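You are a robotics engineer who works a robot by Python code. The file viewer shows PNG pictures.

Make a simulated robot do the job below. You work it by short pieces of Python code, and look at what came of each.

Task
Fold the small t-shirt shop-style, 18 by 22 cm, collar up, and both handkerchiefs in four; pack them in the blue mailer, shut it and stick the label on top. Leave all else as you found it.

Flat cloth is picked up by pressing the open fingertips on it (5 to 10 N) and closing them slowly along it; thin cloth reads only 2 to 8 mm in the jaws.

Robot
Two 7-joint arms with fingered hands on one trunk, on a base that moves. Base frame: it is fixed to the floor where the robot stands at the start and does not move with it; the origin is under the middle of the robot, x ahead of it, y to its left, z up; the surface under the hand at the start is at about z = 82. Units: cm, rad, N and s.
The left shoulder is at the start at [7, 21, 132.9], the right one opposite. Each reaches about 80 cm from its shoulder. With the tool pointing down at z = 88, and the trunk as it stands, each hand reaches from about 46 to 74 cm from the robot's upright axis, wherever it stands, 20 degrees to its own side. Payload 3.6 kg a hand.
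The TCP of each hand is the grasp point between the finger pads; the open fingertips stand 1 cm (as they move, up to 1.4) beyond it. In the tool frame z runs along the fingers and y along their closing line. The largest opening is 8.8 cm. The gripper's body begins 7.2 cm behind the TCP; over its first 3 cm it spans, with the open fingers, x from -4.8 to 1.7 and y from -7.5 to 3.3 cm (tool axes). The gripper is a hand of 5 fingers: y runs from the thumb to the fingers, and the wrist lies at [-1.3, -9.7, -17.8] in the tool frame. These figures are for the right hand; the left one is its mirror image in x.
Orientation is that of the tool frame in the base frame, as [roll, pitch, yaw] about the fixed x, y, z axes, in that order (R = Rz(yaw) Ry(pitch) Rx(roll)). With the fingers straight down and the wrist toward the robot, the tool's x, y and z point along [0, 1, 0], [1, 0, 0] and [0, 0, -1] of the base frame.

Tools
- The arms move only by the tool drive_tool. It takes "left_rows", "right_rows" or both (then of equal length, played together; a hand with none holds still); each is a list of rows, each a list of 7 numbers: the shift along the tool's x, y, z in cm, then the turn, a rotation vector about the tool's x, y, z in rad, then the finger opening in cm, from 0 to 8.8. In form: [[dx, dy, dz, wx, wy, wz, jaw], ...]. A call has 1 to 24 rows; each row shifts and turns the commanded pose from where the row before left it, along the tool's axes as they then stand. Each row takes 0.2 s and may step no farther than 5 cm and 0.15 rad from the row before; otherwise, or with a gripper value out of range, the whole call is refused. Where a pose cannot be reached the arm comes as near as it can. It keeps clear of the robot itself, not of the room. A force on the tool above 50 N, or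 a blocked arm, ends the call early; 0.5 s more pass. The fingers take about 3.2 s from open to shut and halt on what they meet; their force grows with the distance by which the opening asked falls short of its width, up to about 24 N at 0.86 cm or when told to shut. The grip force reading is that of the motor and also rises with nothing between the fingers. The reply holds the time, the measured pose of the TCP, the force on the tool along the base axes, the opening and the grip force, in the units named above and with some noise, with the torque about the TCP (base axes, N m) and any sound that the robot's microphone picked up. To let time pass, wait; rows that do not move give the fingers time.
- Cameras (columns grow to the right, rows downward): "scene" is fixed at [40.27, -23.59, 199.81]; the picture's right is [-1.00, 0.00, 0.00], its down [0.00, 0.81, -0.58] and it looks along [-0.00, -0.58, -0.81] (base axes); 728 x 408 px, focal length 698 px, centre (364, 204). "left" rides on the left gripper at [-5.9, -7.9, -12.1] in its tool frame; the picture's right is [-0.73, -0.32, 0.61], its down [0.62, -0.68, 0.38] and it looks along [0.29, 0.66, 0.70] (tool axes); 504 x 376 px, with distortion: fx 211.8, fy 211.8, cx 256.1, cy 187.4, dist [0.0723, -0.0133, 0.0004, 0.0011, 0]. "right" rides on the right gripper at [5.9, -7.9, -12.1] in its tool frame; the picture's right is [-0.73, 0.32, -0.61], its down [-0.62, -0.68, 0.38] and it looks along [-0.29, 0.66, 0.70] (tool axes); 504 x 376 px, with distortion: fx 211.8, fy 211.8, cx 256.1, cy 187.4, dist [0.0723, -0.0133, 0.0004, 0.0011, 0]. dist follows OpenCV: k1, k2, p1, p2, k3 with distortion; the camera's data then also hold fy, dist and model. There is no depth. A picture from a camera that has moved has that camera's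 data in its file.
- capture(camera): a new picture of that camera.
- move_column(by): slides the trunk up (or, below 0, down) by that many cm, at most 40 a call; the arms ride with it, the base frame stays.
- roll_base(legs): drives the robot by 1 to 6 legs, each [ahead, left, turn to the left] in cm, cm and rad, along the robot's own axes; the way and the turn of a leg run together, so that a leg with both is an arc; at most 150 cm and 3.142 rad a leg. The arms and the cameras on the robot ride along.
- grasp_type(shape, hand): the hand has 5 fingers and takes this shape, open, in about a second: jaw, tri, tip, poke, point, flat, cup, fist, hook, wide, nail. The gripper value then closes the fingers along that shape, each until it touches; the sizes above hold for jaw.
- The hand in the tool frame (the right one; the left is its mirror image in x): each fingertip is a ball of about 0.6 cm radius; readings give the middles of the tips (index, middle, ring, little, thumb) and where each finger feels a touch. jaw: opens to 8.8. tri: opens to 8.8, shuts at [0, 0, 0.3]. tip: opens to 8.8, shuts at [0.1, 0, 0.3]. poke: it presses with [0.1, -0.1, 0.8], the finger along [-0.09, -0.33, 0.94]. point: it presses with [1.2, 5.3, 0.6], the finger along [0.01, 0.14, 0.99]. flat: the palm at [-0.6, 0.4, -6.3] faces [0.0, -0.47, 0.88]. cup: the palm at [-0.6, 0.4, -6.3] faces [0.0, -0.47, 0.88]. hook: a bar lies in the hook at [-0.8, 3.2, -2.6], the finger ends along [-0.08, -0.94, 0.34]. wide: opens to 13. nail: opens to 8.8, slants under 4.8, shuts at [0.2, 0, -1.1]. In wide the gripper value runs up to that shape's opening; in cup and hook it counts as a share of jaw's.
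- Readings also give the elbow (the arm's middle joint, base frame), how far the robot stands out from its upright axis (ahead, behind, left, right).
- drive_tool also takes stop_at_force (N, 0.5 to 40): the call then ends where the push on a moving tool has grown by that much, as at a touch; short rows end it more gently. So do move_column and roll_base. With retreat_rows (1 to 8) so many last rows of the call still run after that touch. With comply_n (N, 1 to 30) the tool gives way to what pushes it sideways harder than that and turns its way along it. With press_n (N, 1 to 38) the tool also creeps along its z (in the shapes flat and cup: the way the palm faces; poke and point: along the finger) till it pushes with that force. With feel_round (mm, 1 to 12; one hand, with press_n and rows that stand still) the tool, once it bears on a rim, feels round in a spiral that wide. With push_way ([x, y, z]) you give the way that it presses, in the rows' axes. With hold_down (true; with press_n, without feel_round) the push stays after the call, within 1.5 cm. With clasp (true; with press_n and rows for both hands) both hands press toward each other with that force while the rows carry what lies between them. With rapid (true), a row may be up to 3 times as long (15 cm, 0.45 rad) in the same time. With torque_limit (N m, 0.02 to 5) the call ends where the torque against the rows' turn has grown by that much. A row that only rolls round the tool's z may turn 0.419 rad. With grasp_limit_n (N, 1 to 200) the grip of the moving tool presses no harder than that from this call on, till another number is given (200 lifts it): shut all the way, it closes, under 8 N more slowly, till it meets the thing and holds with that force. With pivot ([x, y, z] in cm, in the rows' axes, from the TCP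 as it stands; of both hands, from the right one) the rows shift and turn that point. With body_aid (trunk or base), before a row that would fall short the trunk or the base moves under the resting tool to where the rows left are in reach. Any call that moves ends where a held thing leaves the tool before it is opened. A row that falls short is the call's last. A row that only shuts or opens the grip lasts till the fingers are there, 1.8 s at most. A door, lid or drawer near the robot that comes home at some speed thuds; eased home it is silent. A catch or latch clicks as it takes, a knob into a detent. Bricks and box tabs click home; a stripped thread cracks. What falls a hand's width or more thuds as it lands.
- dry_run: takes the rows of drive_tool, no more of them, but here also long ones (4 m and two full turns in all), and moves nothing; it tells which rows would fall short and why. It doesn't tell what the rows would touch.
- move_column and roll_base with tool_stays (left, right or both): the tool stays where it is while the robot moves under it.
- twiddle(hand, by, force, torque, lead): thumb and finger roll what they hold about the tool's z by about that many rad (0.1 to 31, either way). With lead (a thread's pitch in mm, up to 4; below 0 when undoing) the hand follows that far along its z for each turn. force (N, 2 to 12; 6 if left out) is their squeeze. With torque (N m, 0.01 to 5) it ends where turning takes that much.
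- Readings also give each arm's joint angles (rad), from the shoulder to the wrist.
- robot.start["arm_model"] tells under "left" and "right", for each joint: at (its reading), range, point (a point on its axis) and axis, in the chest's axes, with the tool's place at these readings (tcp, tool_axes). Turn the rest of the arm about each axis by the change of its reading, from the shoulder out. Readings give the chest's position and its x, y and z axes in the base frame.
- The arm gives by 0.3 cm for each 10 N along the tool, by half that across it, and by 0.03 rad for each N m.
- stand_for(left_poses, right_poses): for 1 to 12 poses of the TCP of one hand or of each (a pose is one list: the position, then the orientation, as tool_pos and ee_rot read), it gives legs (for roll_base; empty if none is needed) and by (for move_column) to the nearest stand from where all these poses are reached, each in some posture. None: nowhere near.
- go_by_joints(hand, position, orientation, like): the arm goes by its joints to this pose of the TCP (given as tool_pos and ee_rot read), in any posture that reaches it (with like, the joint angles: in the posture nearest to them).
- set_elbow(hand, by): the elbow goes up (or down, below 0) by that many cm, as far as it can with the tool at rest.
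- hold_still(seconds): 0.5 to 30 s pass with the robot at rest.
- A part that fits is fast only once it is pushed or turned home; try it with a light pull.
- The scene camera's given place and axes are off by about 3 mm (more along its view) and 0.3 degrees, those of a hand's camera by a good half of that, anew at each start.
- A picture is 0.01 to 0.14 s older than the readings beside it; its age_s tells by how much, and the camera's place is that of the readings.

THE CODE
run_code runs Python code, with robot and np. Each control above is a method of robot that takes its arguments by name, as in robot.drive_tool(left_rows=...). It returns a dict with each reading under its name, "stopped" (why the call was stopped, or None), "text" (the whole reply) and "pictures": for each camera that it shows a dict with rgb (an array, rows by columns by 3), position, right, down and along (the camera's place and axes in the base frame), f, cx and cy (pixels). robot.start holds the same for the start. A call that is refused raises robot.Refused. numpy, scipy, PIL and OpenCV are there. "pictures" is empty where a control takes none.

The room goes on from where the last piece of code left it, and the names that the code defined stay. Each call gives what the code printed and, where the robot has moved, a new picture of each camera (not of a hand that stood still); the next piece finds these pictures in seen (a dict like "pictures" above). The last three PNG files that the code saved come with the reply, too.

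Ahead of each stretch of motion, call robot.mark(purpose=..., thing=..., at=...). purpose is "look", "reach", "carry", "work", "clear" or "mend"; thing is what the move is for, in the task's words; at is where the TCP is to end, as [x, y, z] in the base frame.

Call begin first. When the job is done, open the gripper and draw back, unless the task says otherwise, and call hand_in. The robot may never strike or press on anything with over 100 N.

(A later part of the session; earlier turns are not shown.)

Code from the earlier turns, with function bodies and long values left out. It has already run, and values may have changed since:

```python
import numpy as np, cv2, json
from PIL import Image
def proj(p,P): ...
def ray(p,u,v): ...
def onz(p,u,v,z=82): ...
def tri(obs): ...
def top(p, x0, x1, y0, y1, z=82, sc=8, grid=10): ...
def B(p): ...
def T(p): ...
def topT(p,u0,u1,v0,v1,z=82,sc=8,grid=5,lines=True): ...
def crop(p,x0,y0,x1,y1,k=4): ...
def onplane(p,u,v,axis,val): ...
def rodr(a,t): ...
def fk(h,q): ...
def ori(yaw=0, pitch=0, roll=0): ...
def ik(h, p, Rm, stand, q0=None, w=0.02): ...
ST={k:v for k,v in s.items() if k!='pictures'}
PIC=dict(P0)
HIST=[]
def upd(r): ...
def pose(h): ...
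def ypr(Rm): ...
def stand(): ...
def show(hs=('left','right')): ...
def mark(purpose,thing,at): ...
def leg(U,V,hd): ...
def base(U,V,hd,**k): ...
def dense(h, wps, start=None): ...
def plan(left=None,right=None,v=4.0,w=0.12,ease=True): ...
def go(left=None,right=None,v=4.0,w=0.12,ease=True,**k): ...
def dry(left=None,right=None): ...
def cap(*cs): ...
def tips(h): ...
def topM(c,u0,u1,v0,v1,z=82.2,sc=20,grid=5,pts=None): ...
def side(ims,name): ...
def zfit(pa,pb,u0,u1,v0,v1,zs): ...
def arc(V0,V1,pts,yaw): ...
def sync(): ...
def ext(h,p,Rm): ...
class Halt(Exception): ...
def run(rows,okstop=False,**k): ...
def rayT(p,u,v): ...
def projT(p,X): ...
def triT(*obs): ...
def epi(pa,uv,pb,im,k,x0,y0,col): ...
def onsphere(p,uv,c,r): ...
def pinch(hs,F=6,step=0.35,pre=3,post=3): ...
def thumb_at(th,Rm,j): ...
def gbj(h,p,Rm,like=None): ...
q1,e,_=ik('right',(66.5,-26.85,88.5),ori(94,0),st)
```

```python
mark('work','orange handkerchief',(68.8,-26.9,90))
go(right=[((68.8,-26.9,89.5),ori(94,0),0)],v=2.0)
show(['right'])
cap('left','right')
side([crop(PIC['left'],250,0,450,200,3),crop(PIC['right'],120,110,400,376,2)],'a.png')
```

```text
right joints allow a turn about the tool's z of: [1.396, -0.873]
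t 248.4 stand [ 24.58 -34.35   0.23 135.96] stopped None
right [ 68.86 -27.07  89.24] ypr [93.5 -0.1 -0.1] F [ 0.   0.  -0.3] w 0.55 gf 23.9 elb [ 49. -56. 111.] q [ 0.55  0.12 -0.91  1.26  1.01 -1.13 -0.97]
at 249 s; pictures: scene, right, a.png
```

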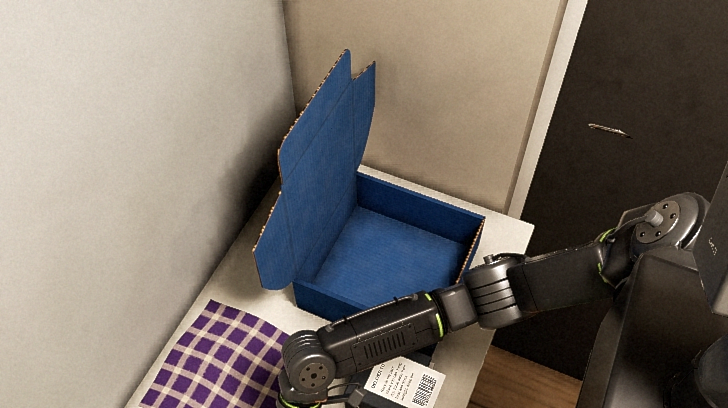

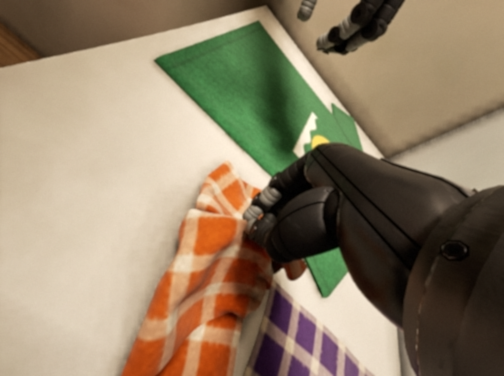

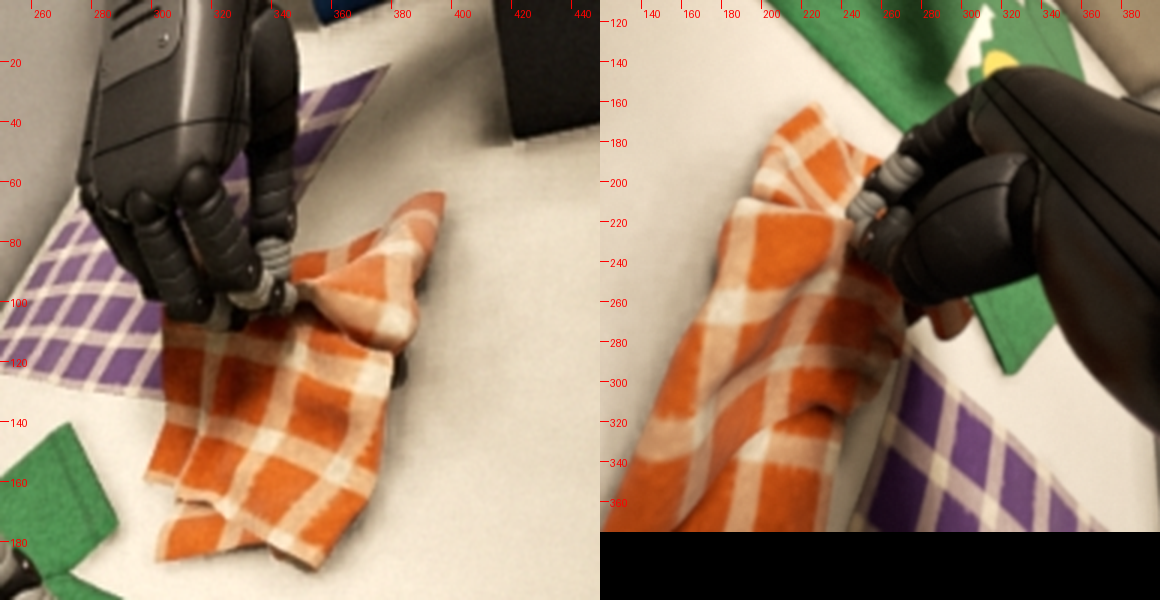

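```python
side([topM('left',55,85,-45,-8,sc=16),topM('right',55,85,-45,-8,sc=16)],'b.png')
side([crop(PIC['left'],280,50,410,200,6),crop(HIST[-2]['left'],280,50,410,200,6)],'a.png')
```

```text
at 249 s; pictures: b.png, a.png
```

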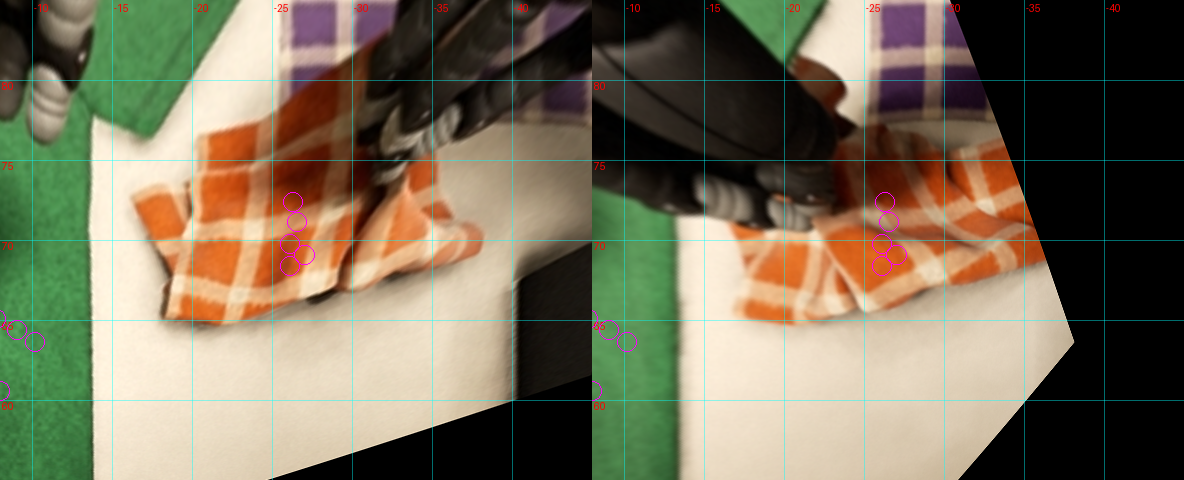

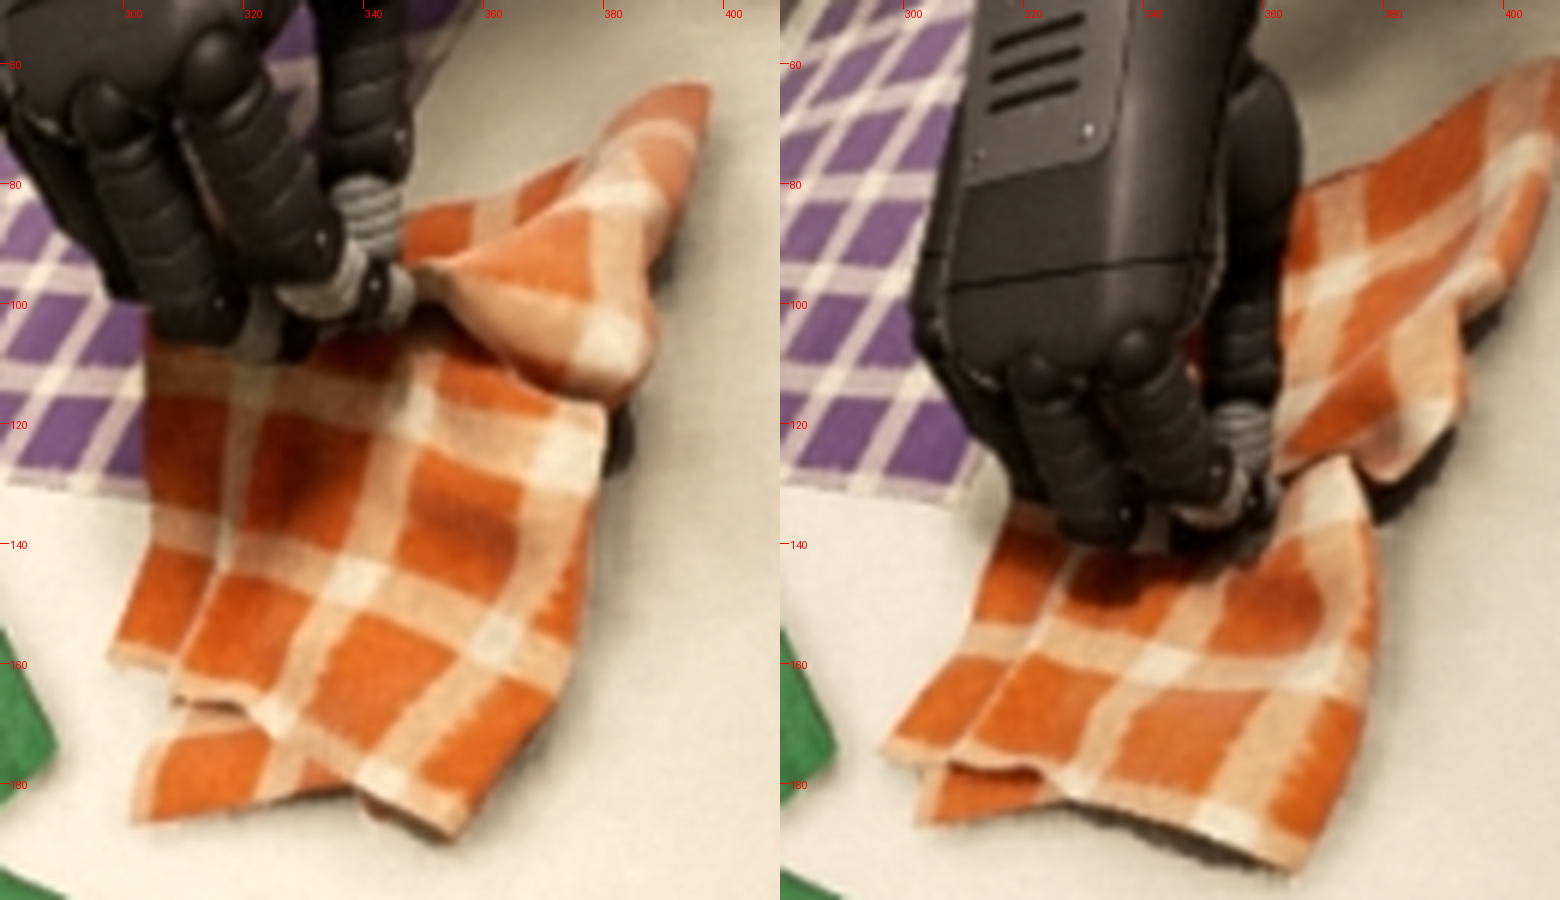

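```python
mark('mend','orange handkerchief',(68.7,-26.9,83.1))
go(right=[((68.8,-26.9,83.3),ori(94,0),0)],v=2.5)
r=run({'right_rows':[[0,0,0,0,0,0,j] for j in [0,0.6,1.2,1.8,2.4,3.0,3.6,4.2,4.2]]},press_n=2.5,okstop=True)
show(['right'])
cap('left','right')
side([crop(PIC['left'],250,20,450,220,3),crop(PIC['right'],120,110,400,376,2)],'a.png')
side([topM('left',55,85,-45,-8,sc=16),topM('right',55,85,-45,-8,sc=16)],'b.png')
```

```text
right joints allow a turn about the tool's z of: [1.222, -0.524]
right joints allow a turn about the tool's z of: [1.222, -0.524]
t 253.3 stand [ 24.58 -34.35   0.23 135.96] stopped None
right [ 68.71 -26.83  83.04] ypr [94.2 -0.1  0.1] F [-0.1  0.   2.5] w 3.56 gf 5.2 elb [ 49. -54. 110.] q [ 0.54  0.04 -0.91  0.97  1.06 -1.   -1.18]
at 254 s; pictures: scene, right, a.png, b.png
```

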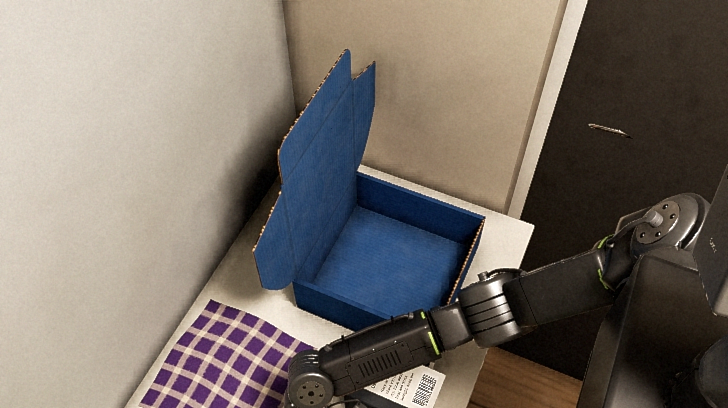

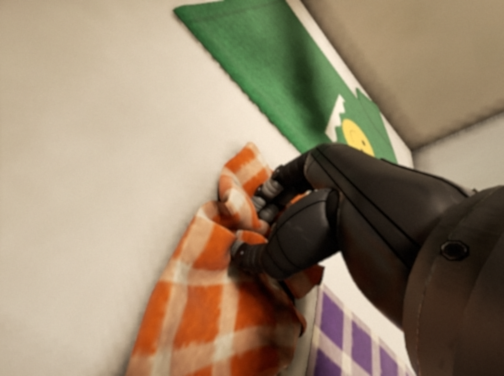

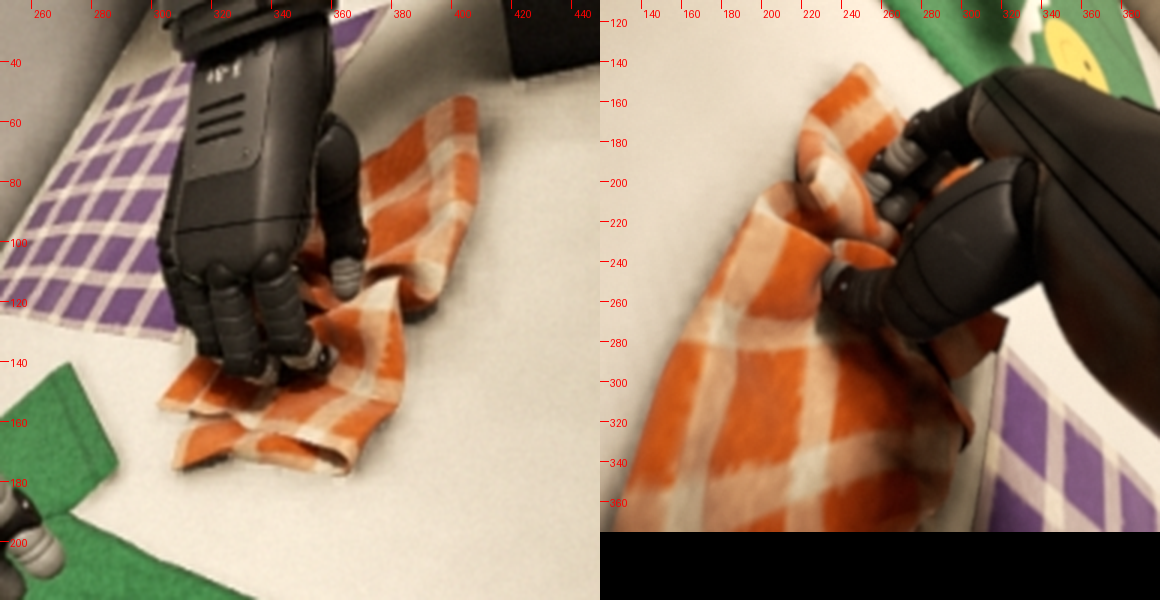

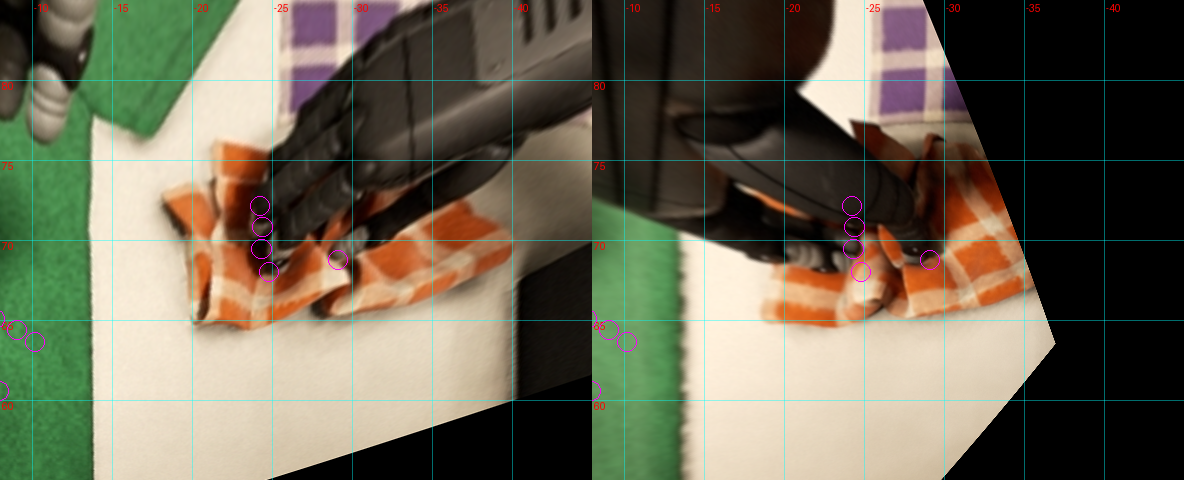

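```python
mark('mend','orange handkerchief',(68.6,-27.9,83.0))
go(right=[((68.7,-27.0,84.0),ori(94,-0.5),4.2),((68.6,-27.7,84.2),ori(94,-0.5),5.6),((68.6,-27.8,83.3),ori(94,-0.7),5.6)],v=0.6)
show(['right'])
cap('left','right')
a1=crop(PIC['left'],270,40,430,200,4)
r=pinch(['right'],F=9,step=0.4)
cap('left','right')
side([a1,crop(PIC['left'],270,40,430,200,4),crop(PIC['right'],120,110,400,376,2)],'a.png')
side([topM('left',55,85,-45,-8,sc=16),topM('right',55,85,-45,-8,sc=16)],'b.png')
```

```text
right joints allow a turn about the tool's z of: [1.222, -0.524]
t 255.8 stand [ 24.58 -34.35   0.23 135.96] stopped None
right [ 68.64 -27.87  83.2 ] ypr [94.3 -0.6 -0.1] F [0.2 0.7 0.2] w 5.37 gf 0.0 elb [ 49. -55. 110.] q [ 0.53  0.07 -0.91  1.02  1.05 -1.01 -1.17]
right joints allow a turn about the tool's z of: [1.222, -0.524]
t 263.0 stand [ 24.58 -34.35   0.23 135.97] stopped None
right [ 68.74 -27.73  83.01] ypr [94.1 -0.3 -0.3] F [2.5 0.8 9.9] w 0.75 gf 24.1 elb [ 49. -54. 110.] q [ 0.53  0.06 -0.91  1.    1.06 -1.   -1.18]
[[0.61, 1.13, 0.29], [-0.88, 1.08, 0.33], [-2.37, 0.75, 0.11], [-3.53, 0.66, -0.99], [0.2, -0.09, -0.14]] []
at 263 s; pictures: scene, right, a.png, b.png
```

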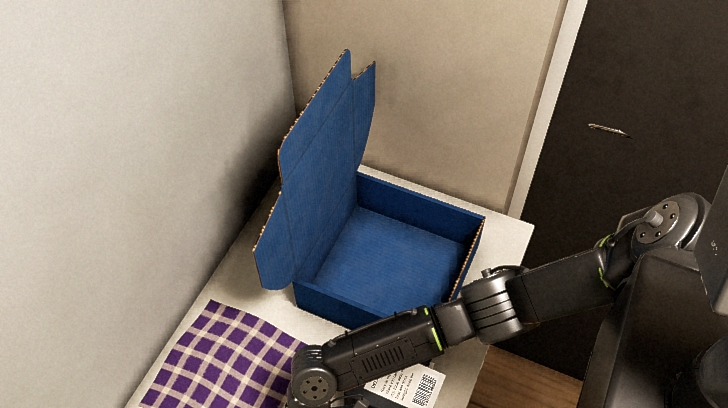

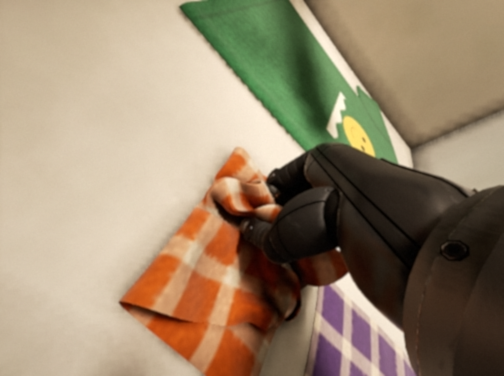

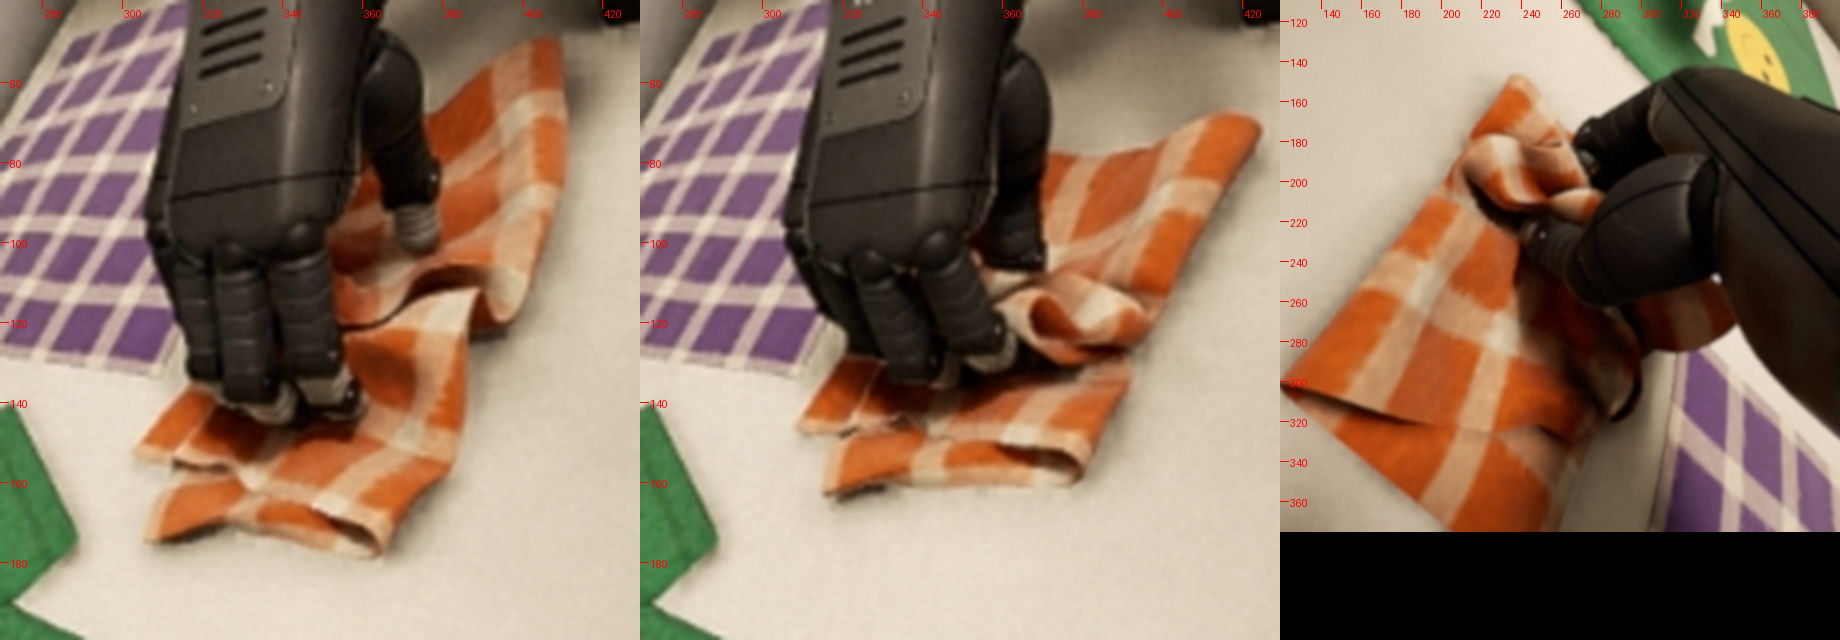

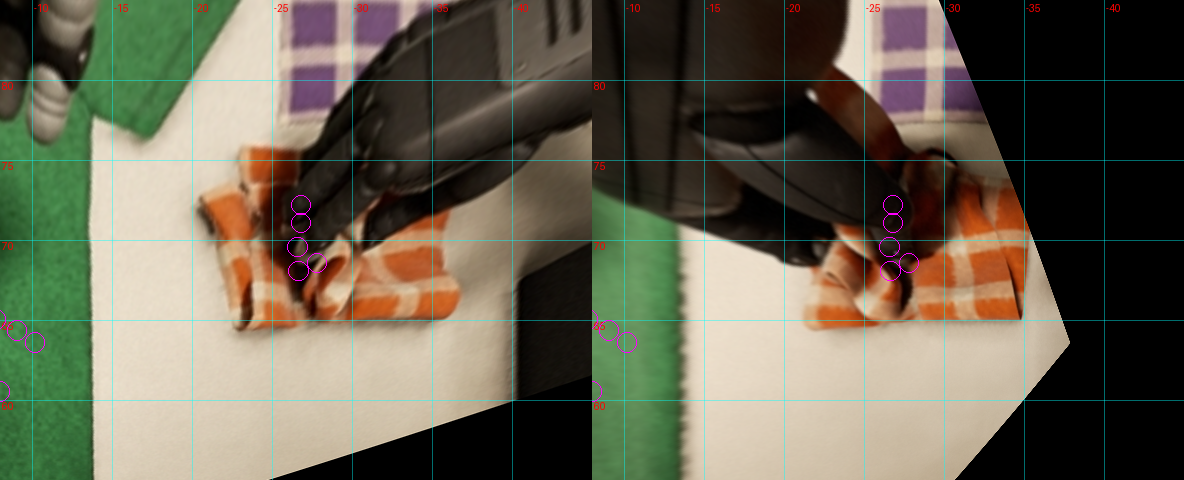

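```python
mark('mend','orange handkerchief',(68.7,-27.7,83.0))
r=run({'right_rows':[[0,0,0,0,0,0,round(float(j),2)] for j in list(np.linspace(0.5,8.8,18))+[8.8,8.8]]},press_n=8,okstop=True)
show(['right']);print(ST['right_fingertips'])
cap('left','right')
side([crop(PIC['left'],260,30,440,210,4),crop(PIC['right'],100,110,400,376,2)],'a.png')
side([topM('left',55,85,-45,-8,sc=16),topM('right',55,85,-45,-8,sc=16)],'b.png')
```

```text
right joints allow a turn about the tool's z of: [1.222, -0.524]
t 269.5 stand [ 24.58 -34.35   0.23 135.96] stopped None
right [ 68.63 -27.78  82.91] ypr [94.   0.2 -0.3] F [0.5 0.3 7.1] w 8.65 gf 0.0 elb [ 49. -54. 110.] q [ 0.52  0.06 -0.9   1.    1.07 -1.   -1.19]
[[0.47, 5.02, 0.21], [-0.93, 5.22, 0.25], [-2.29, 4.88, -0.02], [-3.59, 4.57, -1.44], [-0.07, -5.06, 0.15]]
at 270 s; pictures: scene, right, a.png, b.png
```

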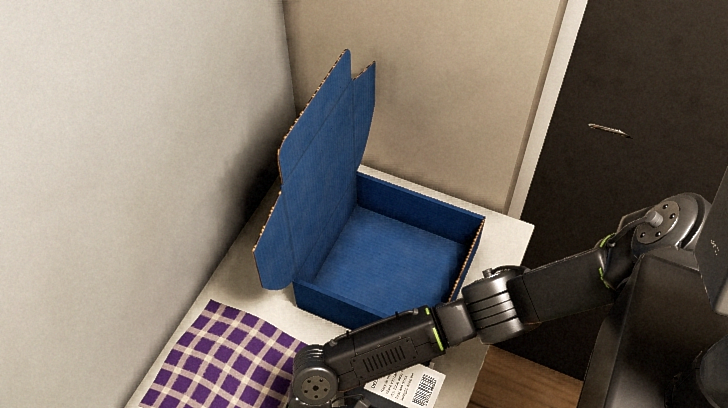

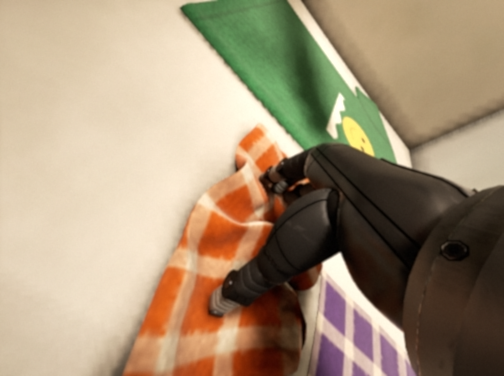

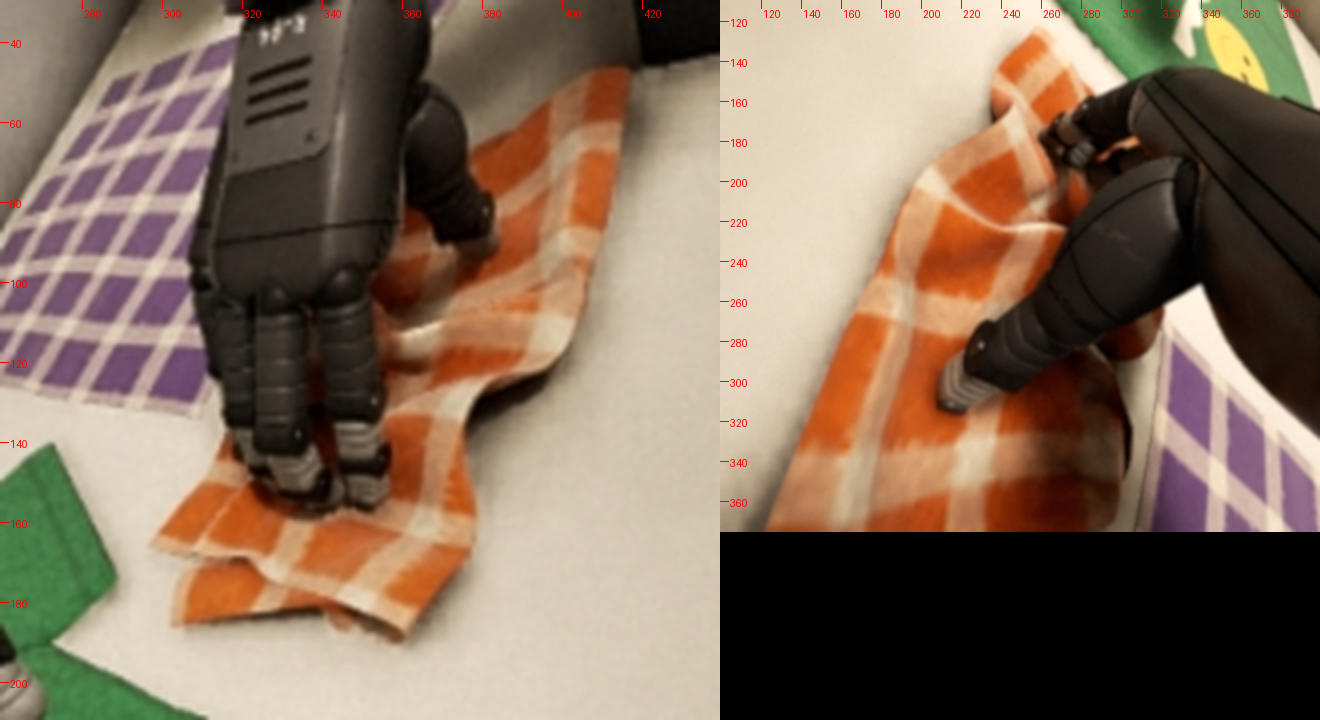

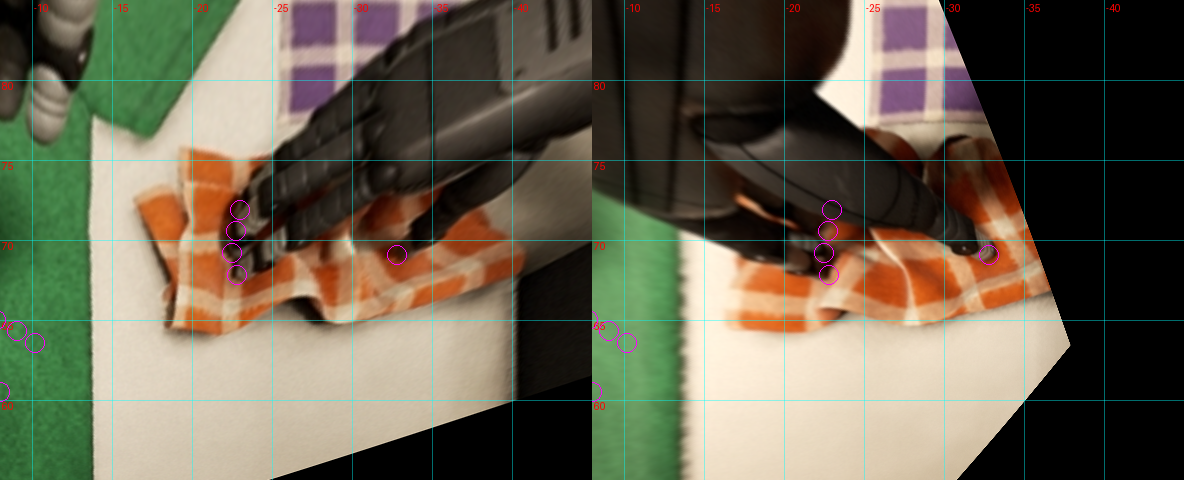

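```python
print(len(HIST))
ims=[]
for i in [0,1,2,3]:
    for c in ['left','right']:
        if c in HIST[i]: ims.append(topT(HIST[i][c],48,82,-45,-10,82.2,11))
side(ims[:4],'a.png');side(ims[4:],'b.png')
```

```text
67
at 270 s; pictures: a.png, b.png
```

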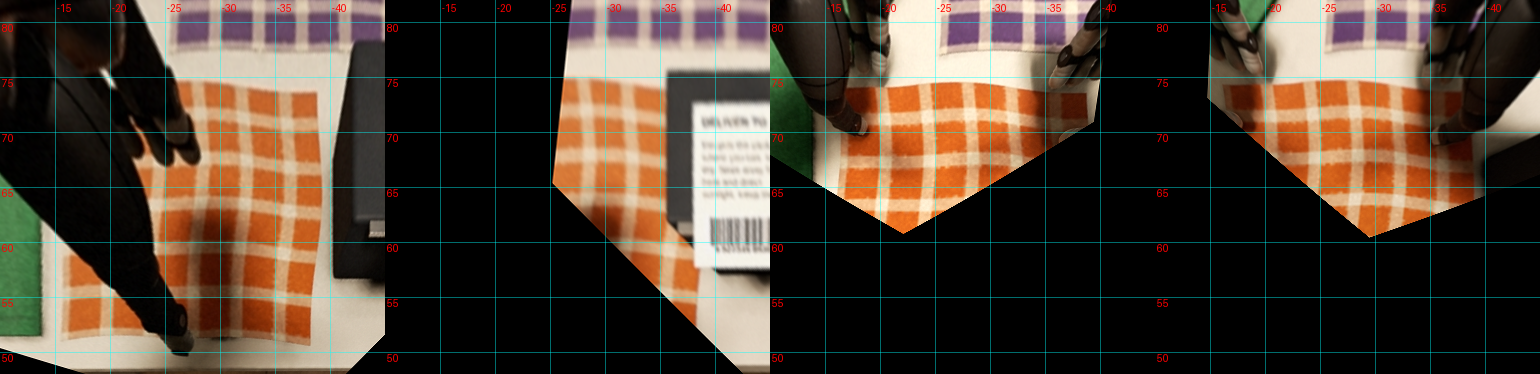

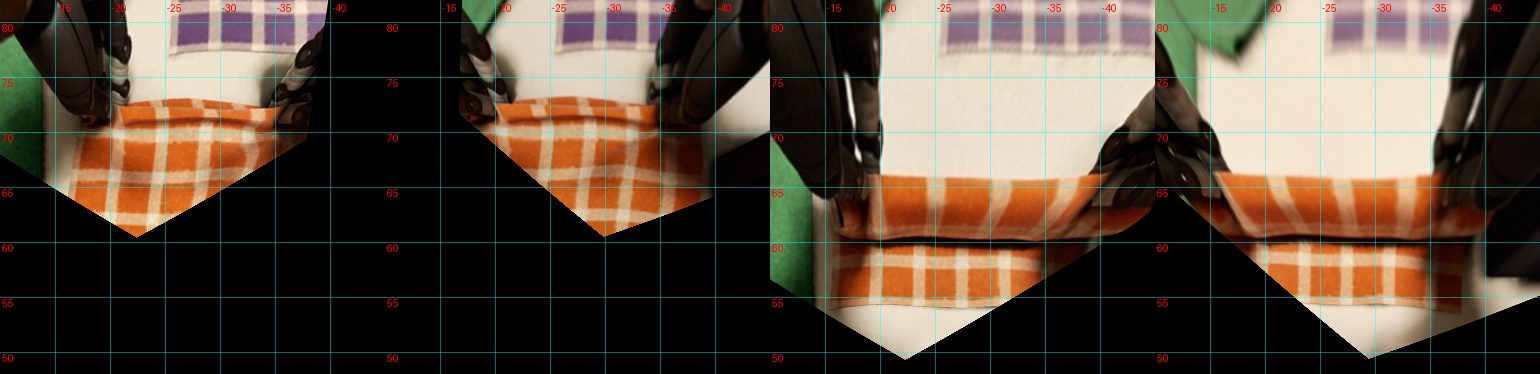

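```python
mark('mend','orange handkerchief',(68.3,-25.2,83.0))
p,Rm=pose('right')
go(right=[((68.3,-25.2,p[2]),ori(90,0),8.8)],v=0.8,press_n=6)
show(['right'])
mark('mend','orange handkerchief',(66.0,-34.5,88))
L=[((62.3,-9.3,95.5),ori(-27,5),2.8),((63,-12,93),ori(-20,3),3.6),((65.0,-17.5,88.5),ori(-12,0),4.0)]
R=[((68.3,-25.5,85.5),ori(90,0),8.0),((67.3,-30,88.5),ori(50,0),5.5),((66.0,-34.3,88.5),ori(4,0),4.0)]
dry(L,R)
go(L,R,v=[2,4,4],w=0.14)
show()
cap('left','right')
side([Image.fromarray(PIC['left']['rgb']),Image.fromarray(PIC['right']['rgb'])],'a.png')
side([topM('left',55,85,-45,-8,sc=18),topM('right',55,85,-45,-8,sc=18)],'b.png')
```

```text
right joints allow a turn about the tool's z of: [1.047, -0.524]
t 271.0 stand [ 24.58 -34.35   0.23 135.96] stopped None
right [ 68.34 -25.27  83.02] ypr [90. -0.  0.] F [ 0.3 -1.1  4.7] w 8.65 gf 0.0 elb [ 48. -53. 110.] q [ 0.52  0.01 -0.92  0.99  1.   -0.95 -1.08]
every row is in reach
left fingertips at the last pose, as now bent (base frame): [[52.6, -44.8, 88.2], [53.5, -43.8, 88.1], [54.4, -42.6, 88.5], [55.2, -41.7, 89.5], [49.9, -42.2, 88.2]]
right fingertips at the last pose, as now bent (base frame): [[50.1, -60.3, 88.1], [49.7, -61.6, 88.0], [49.1, -62.9, 88.3], [48.5, -64.0, 89.9], [40.5, -57.1, 88.2]]
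left joints allow a turn about the tool's z of: [4.014, -1.047]|right joints allow a turn about the tool's z of: [0.524, -3.665]
t 274.3 stand [ 24.58 -34.35   0.23 135.95] stopped None
left [ 65.   -17.5   88.51] ypr [-12.1  -0.1  -0.1] F [-1.  -1.  -0.4] w 3.85 gf 0.1 elb [ 37.   7. 113.] q [ 0.16  0.78 -0.91  1.96  0.1  -0.96  0.89]
right [ 65.94 -34.32  88.34] ypr [ 4.  -0.4 -0.6] F [ 0.3  0.5 -0.3] w 3.98 gf 0.0 elb [ 35. -56. 105.] q [ 0.04  0.1  -0.74  1.74 -0.32 -1.22  0.73]
at 274 s; pictures: scene, right, left, a.png, b.png
```

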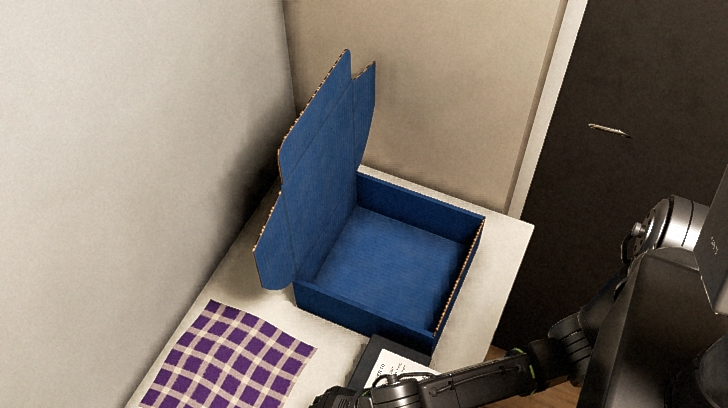

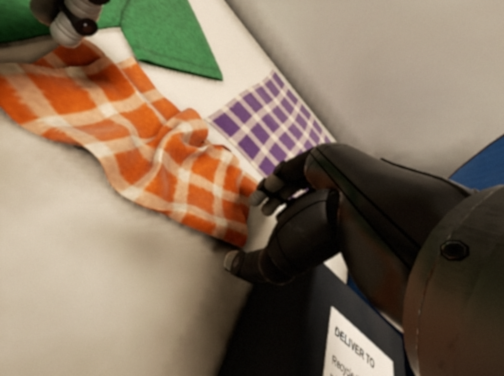

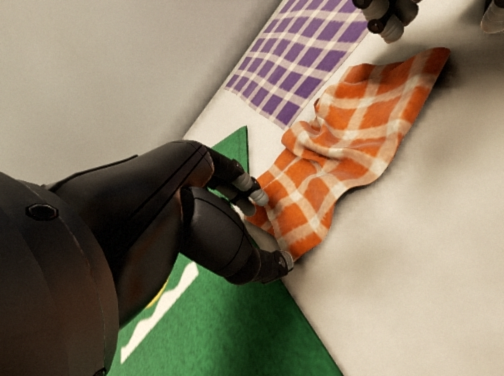

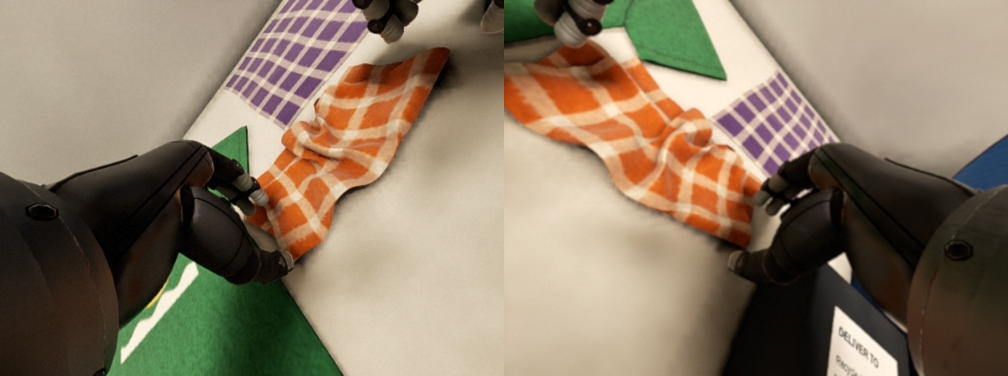

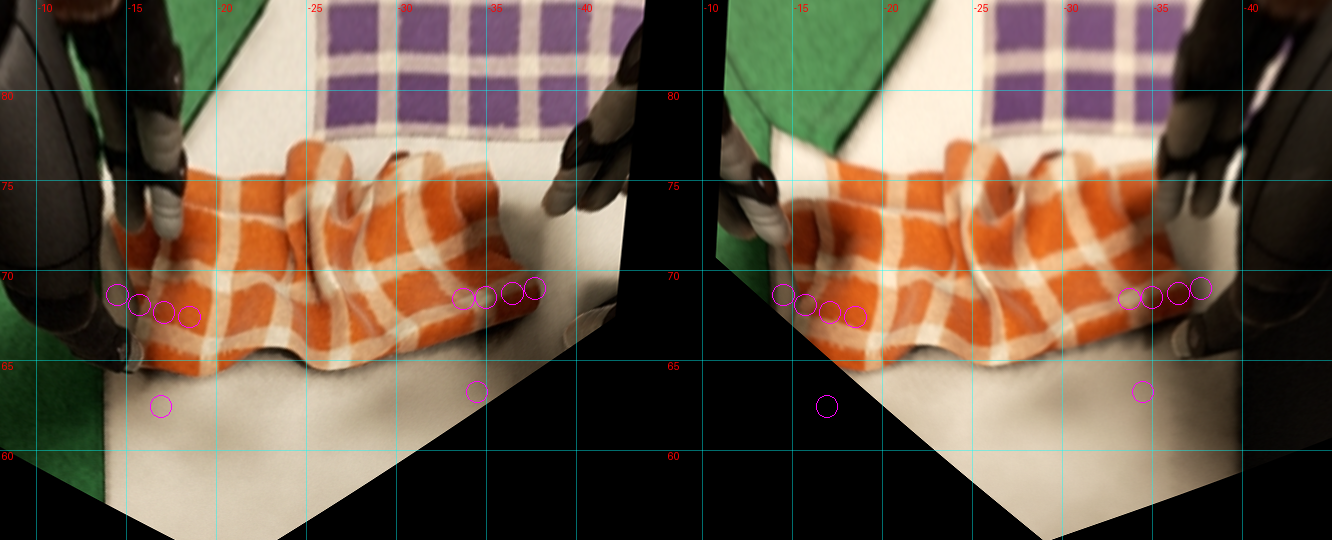

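```python
mark('mend','orange handkerchief',(68.0,-34.0,83.1))
L=[((65.6,-18.2,85),ori(-12,0),3.6),((65.7,-18.3,83.45),ori(-12,-0.3),3.6)]
R=[((67.7,-34.0,85),ori(8,0),3.6),((68.0,-34.0,83.45),ori(8,-0.3),3.6)]
go(L,R,v=[3,1.5])
r=pinch(['left','right'],F=7)
cap('left','right')
side([crop(PIC['left'],200,20,480,300,3),crop(PIC['right'],24,20,304,300,3)],'a.png')
side([topM('left',55,85,-45,-8,sc=18),topM('right',55,85,-45,-8,sc=18)],'b.png')
```

```text
left joints allow a turn about the tool's z of: [0.873, -1.222]|right joints allow a turn about the tool's z of: [0.524, -2.443]
left joints allow a turn about the tool's z of: [0.873, -1.222]|right joints allow a turn about the tool's z of: [0.349, -2.443]
t 280.6 stand [ 24.57 -34.35   0.23 135.96] stopped None
left [ 65.62 -18.49  82.97] ypr [-12.1   0.2  -0.1] F [-1.4 -2.9  7.3] w 0.62 gf 24.1 elb [ 37.   4. 111.] q [ 0.15  0.67 -0.93  1.73  0.02 -0.81  0.89]
right [ 68.01 -33.98  83.04] ypr [ 8.   0.2 -0.1] F [0.3 0.1 9. ] w 0.42 gf 24.1 elb [ 37. -55. 106.] q [ 0.1   0.08 -0.74  1.48 -0.29 -0.98  0.73]
[[-0.12, 0.91, 0.32], [0.92, 0.69, 0.1], [2.25, 0.54, 0.04], [3.59, 0.68, -1.01], [-0.07, -0.23, -0.01]] []
[[0.65, 0.91, 0.23], [-0.87, 0.68, 0.21], [-2.38, 0.34, -0.01], [-3.62, 0.53, -1.0], [-0.02, 0.17, -0.25]] []
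at 281 s; pictures: scene, right, left, a.png, b.png
```

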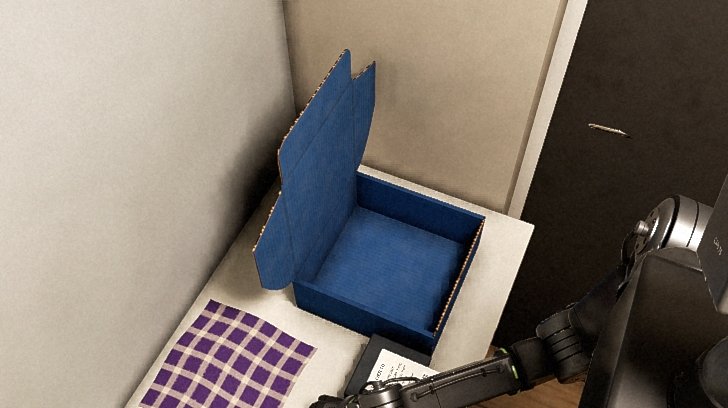

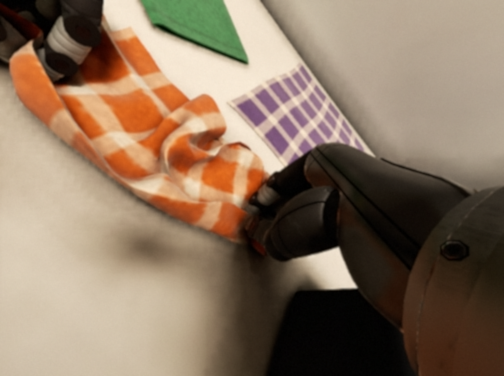

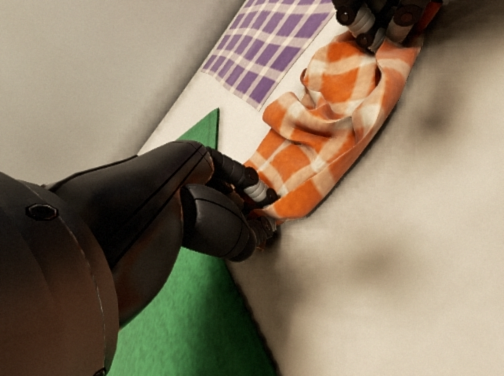

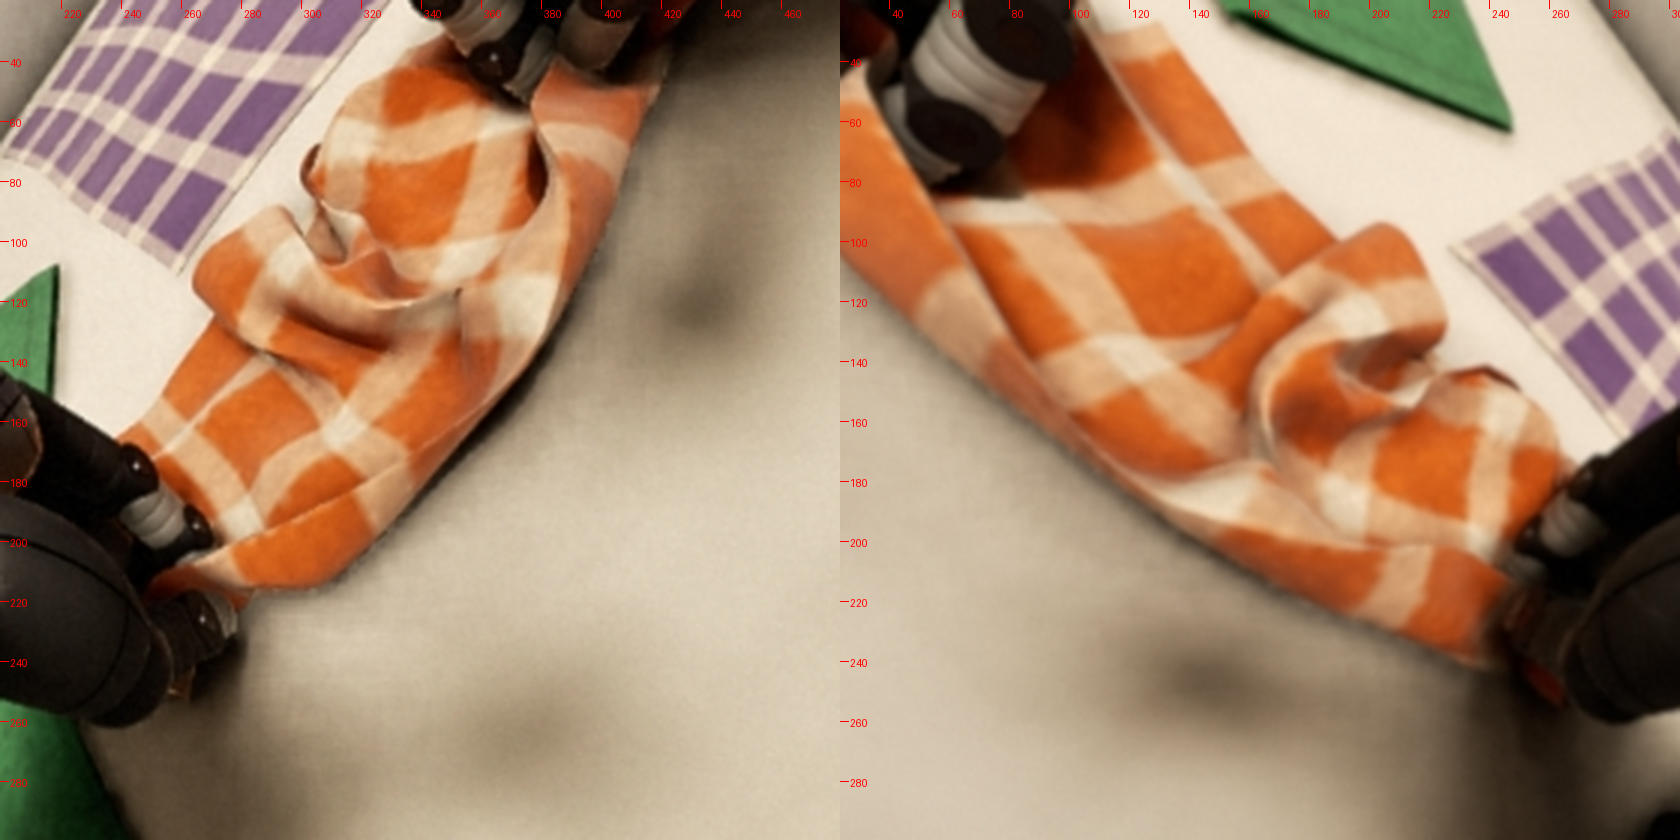

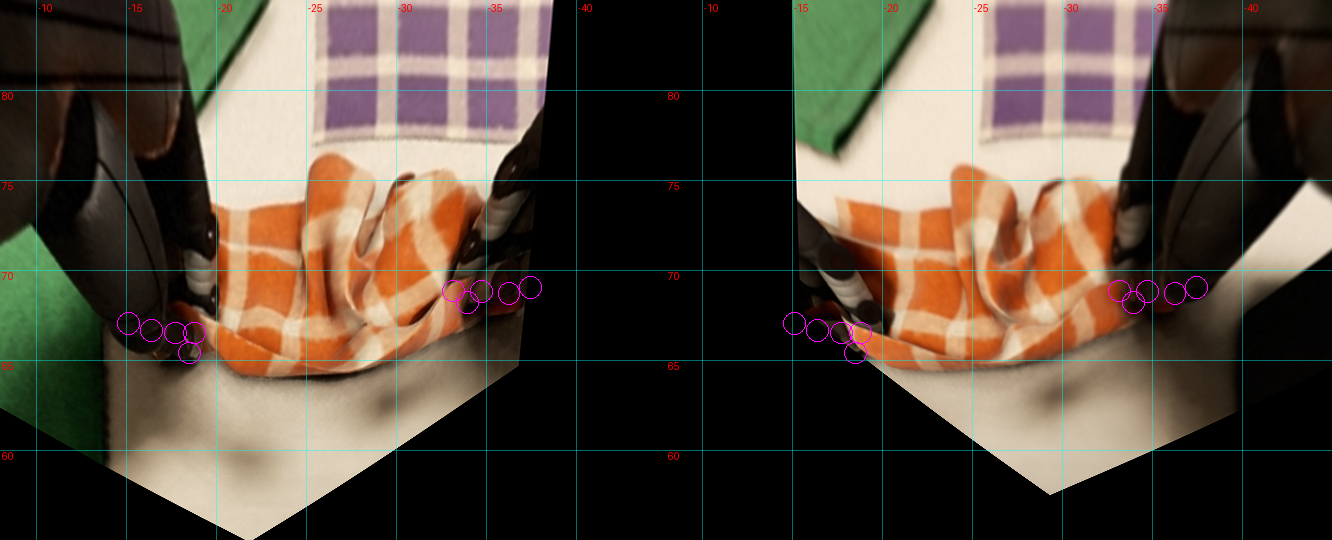

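```python
mark('work','orange handkerchief',(71,-34.1,96))
L=[((66.5,-18.0,86.5),ori(-12,2),0),((71,-17.3,96),ori(-10,14),0)]
R=[((68.3,-34.1,86.5),ori(6,2),0),((71,-34.2,96),ori(5,14),0)]
go(L,R,v=[2,2.8])
show()
cap('left','right')
side([crop(PIC['left'],200,20,504,340,3),crop(PIC['right'],0,20,304,340,3)],'a.png')
```

```text
left joints allow a turn about the tool's z of: [1.047, -1.047]|right joints allow a turn about the tool's z of: [0.524, -4.538]
t 283.6 stand [ 24.58 -34.35   0.23 135.96] stopped None
left [ 71.19 -17.16  95.64] ypr [-9.7 13.5  0.2] F [-0.9 -1.3 -2.1] w 0.2 gf 23.9 elb [ 38.   7. 113.] q [ 0.18  0.77 -0.78  2.03 -0.01 -0.93  0.92]
right [ 71.1  -34.23  95.59] ypr [ 4.9 13.3  0.1] F [-0.6  0.2 -0.3] w 0.2 gf 24.0 elb [ 37. -58. 106.] q [ 0.13  0.15 -0.77  1.85 -0.39 -1.18  0.78]
at 284 s; pictures: scene, right, left, a.png
```

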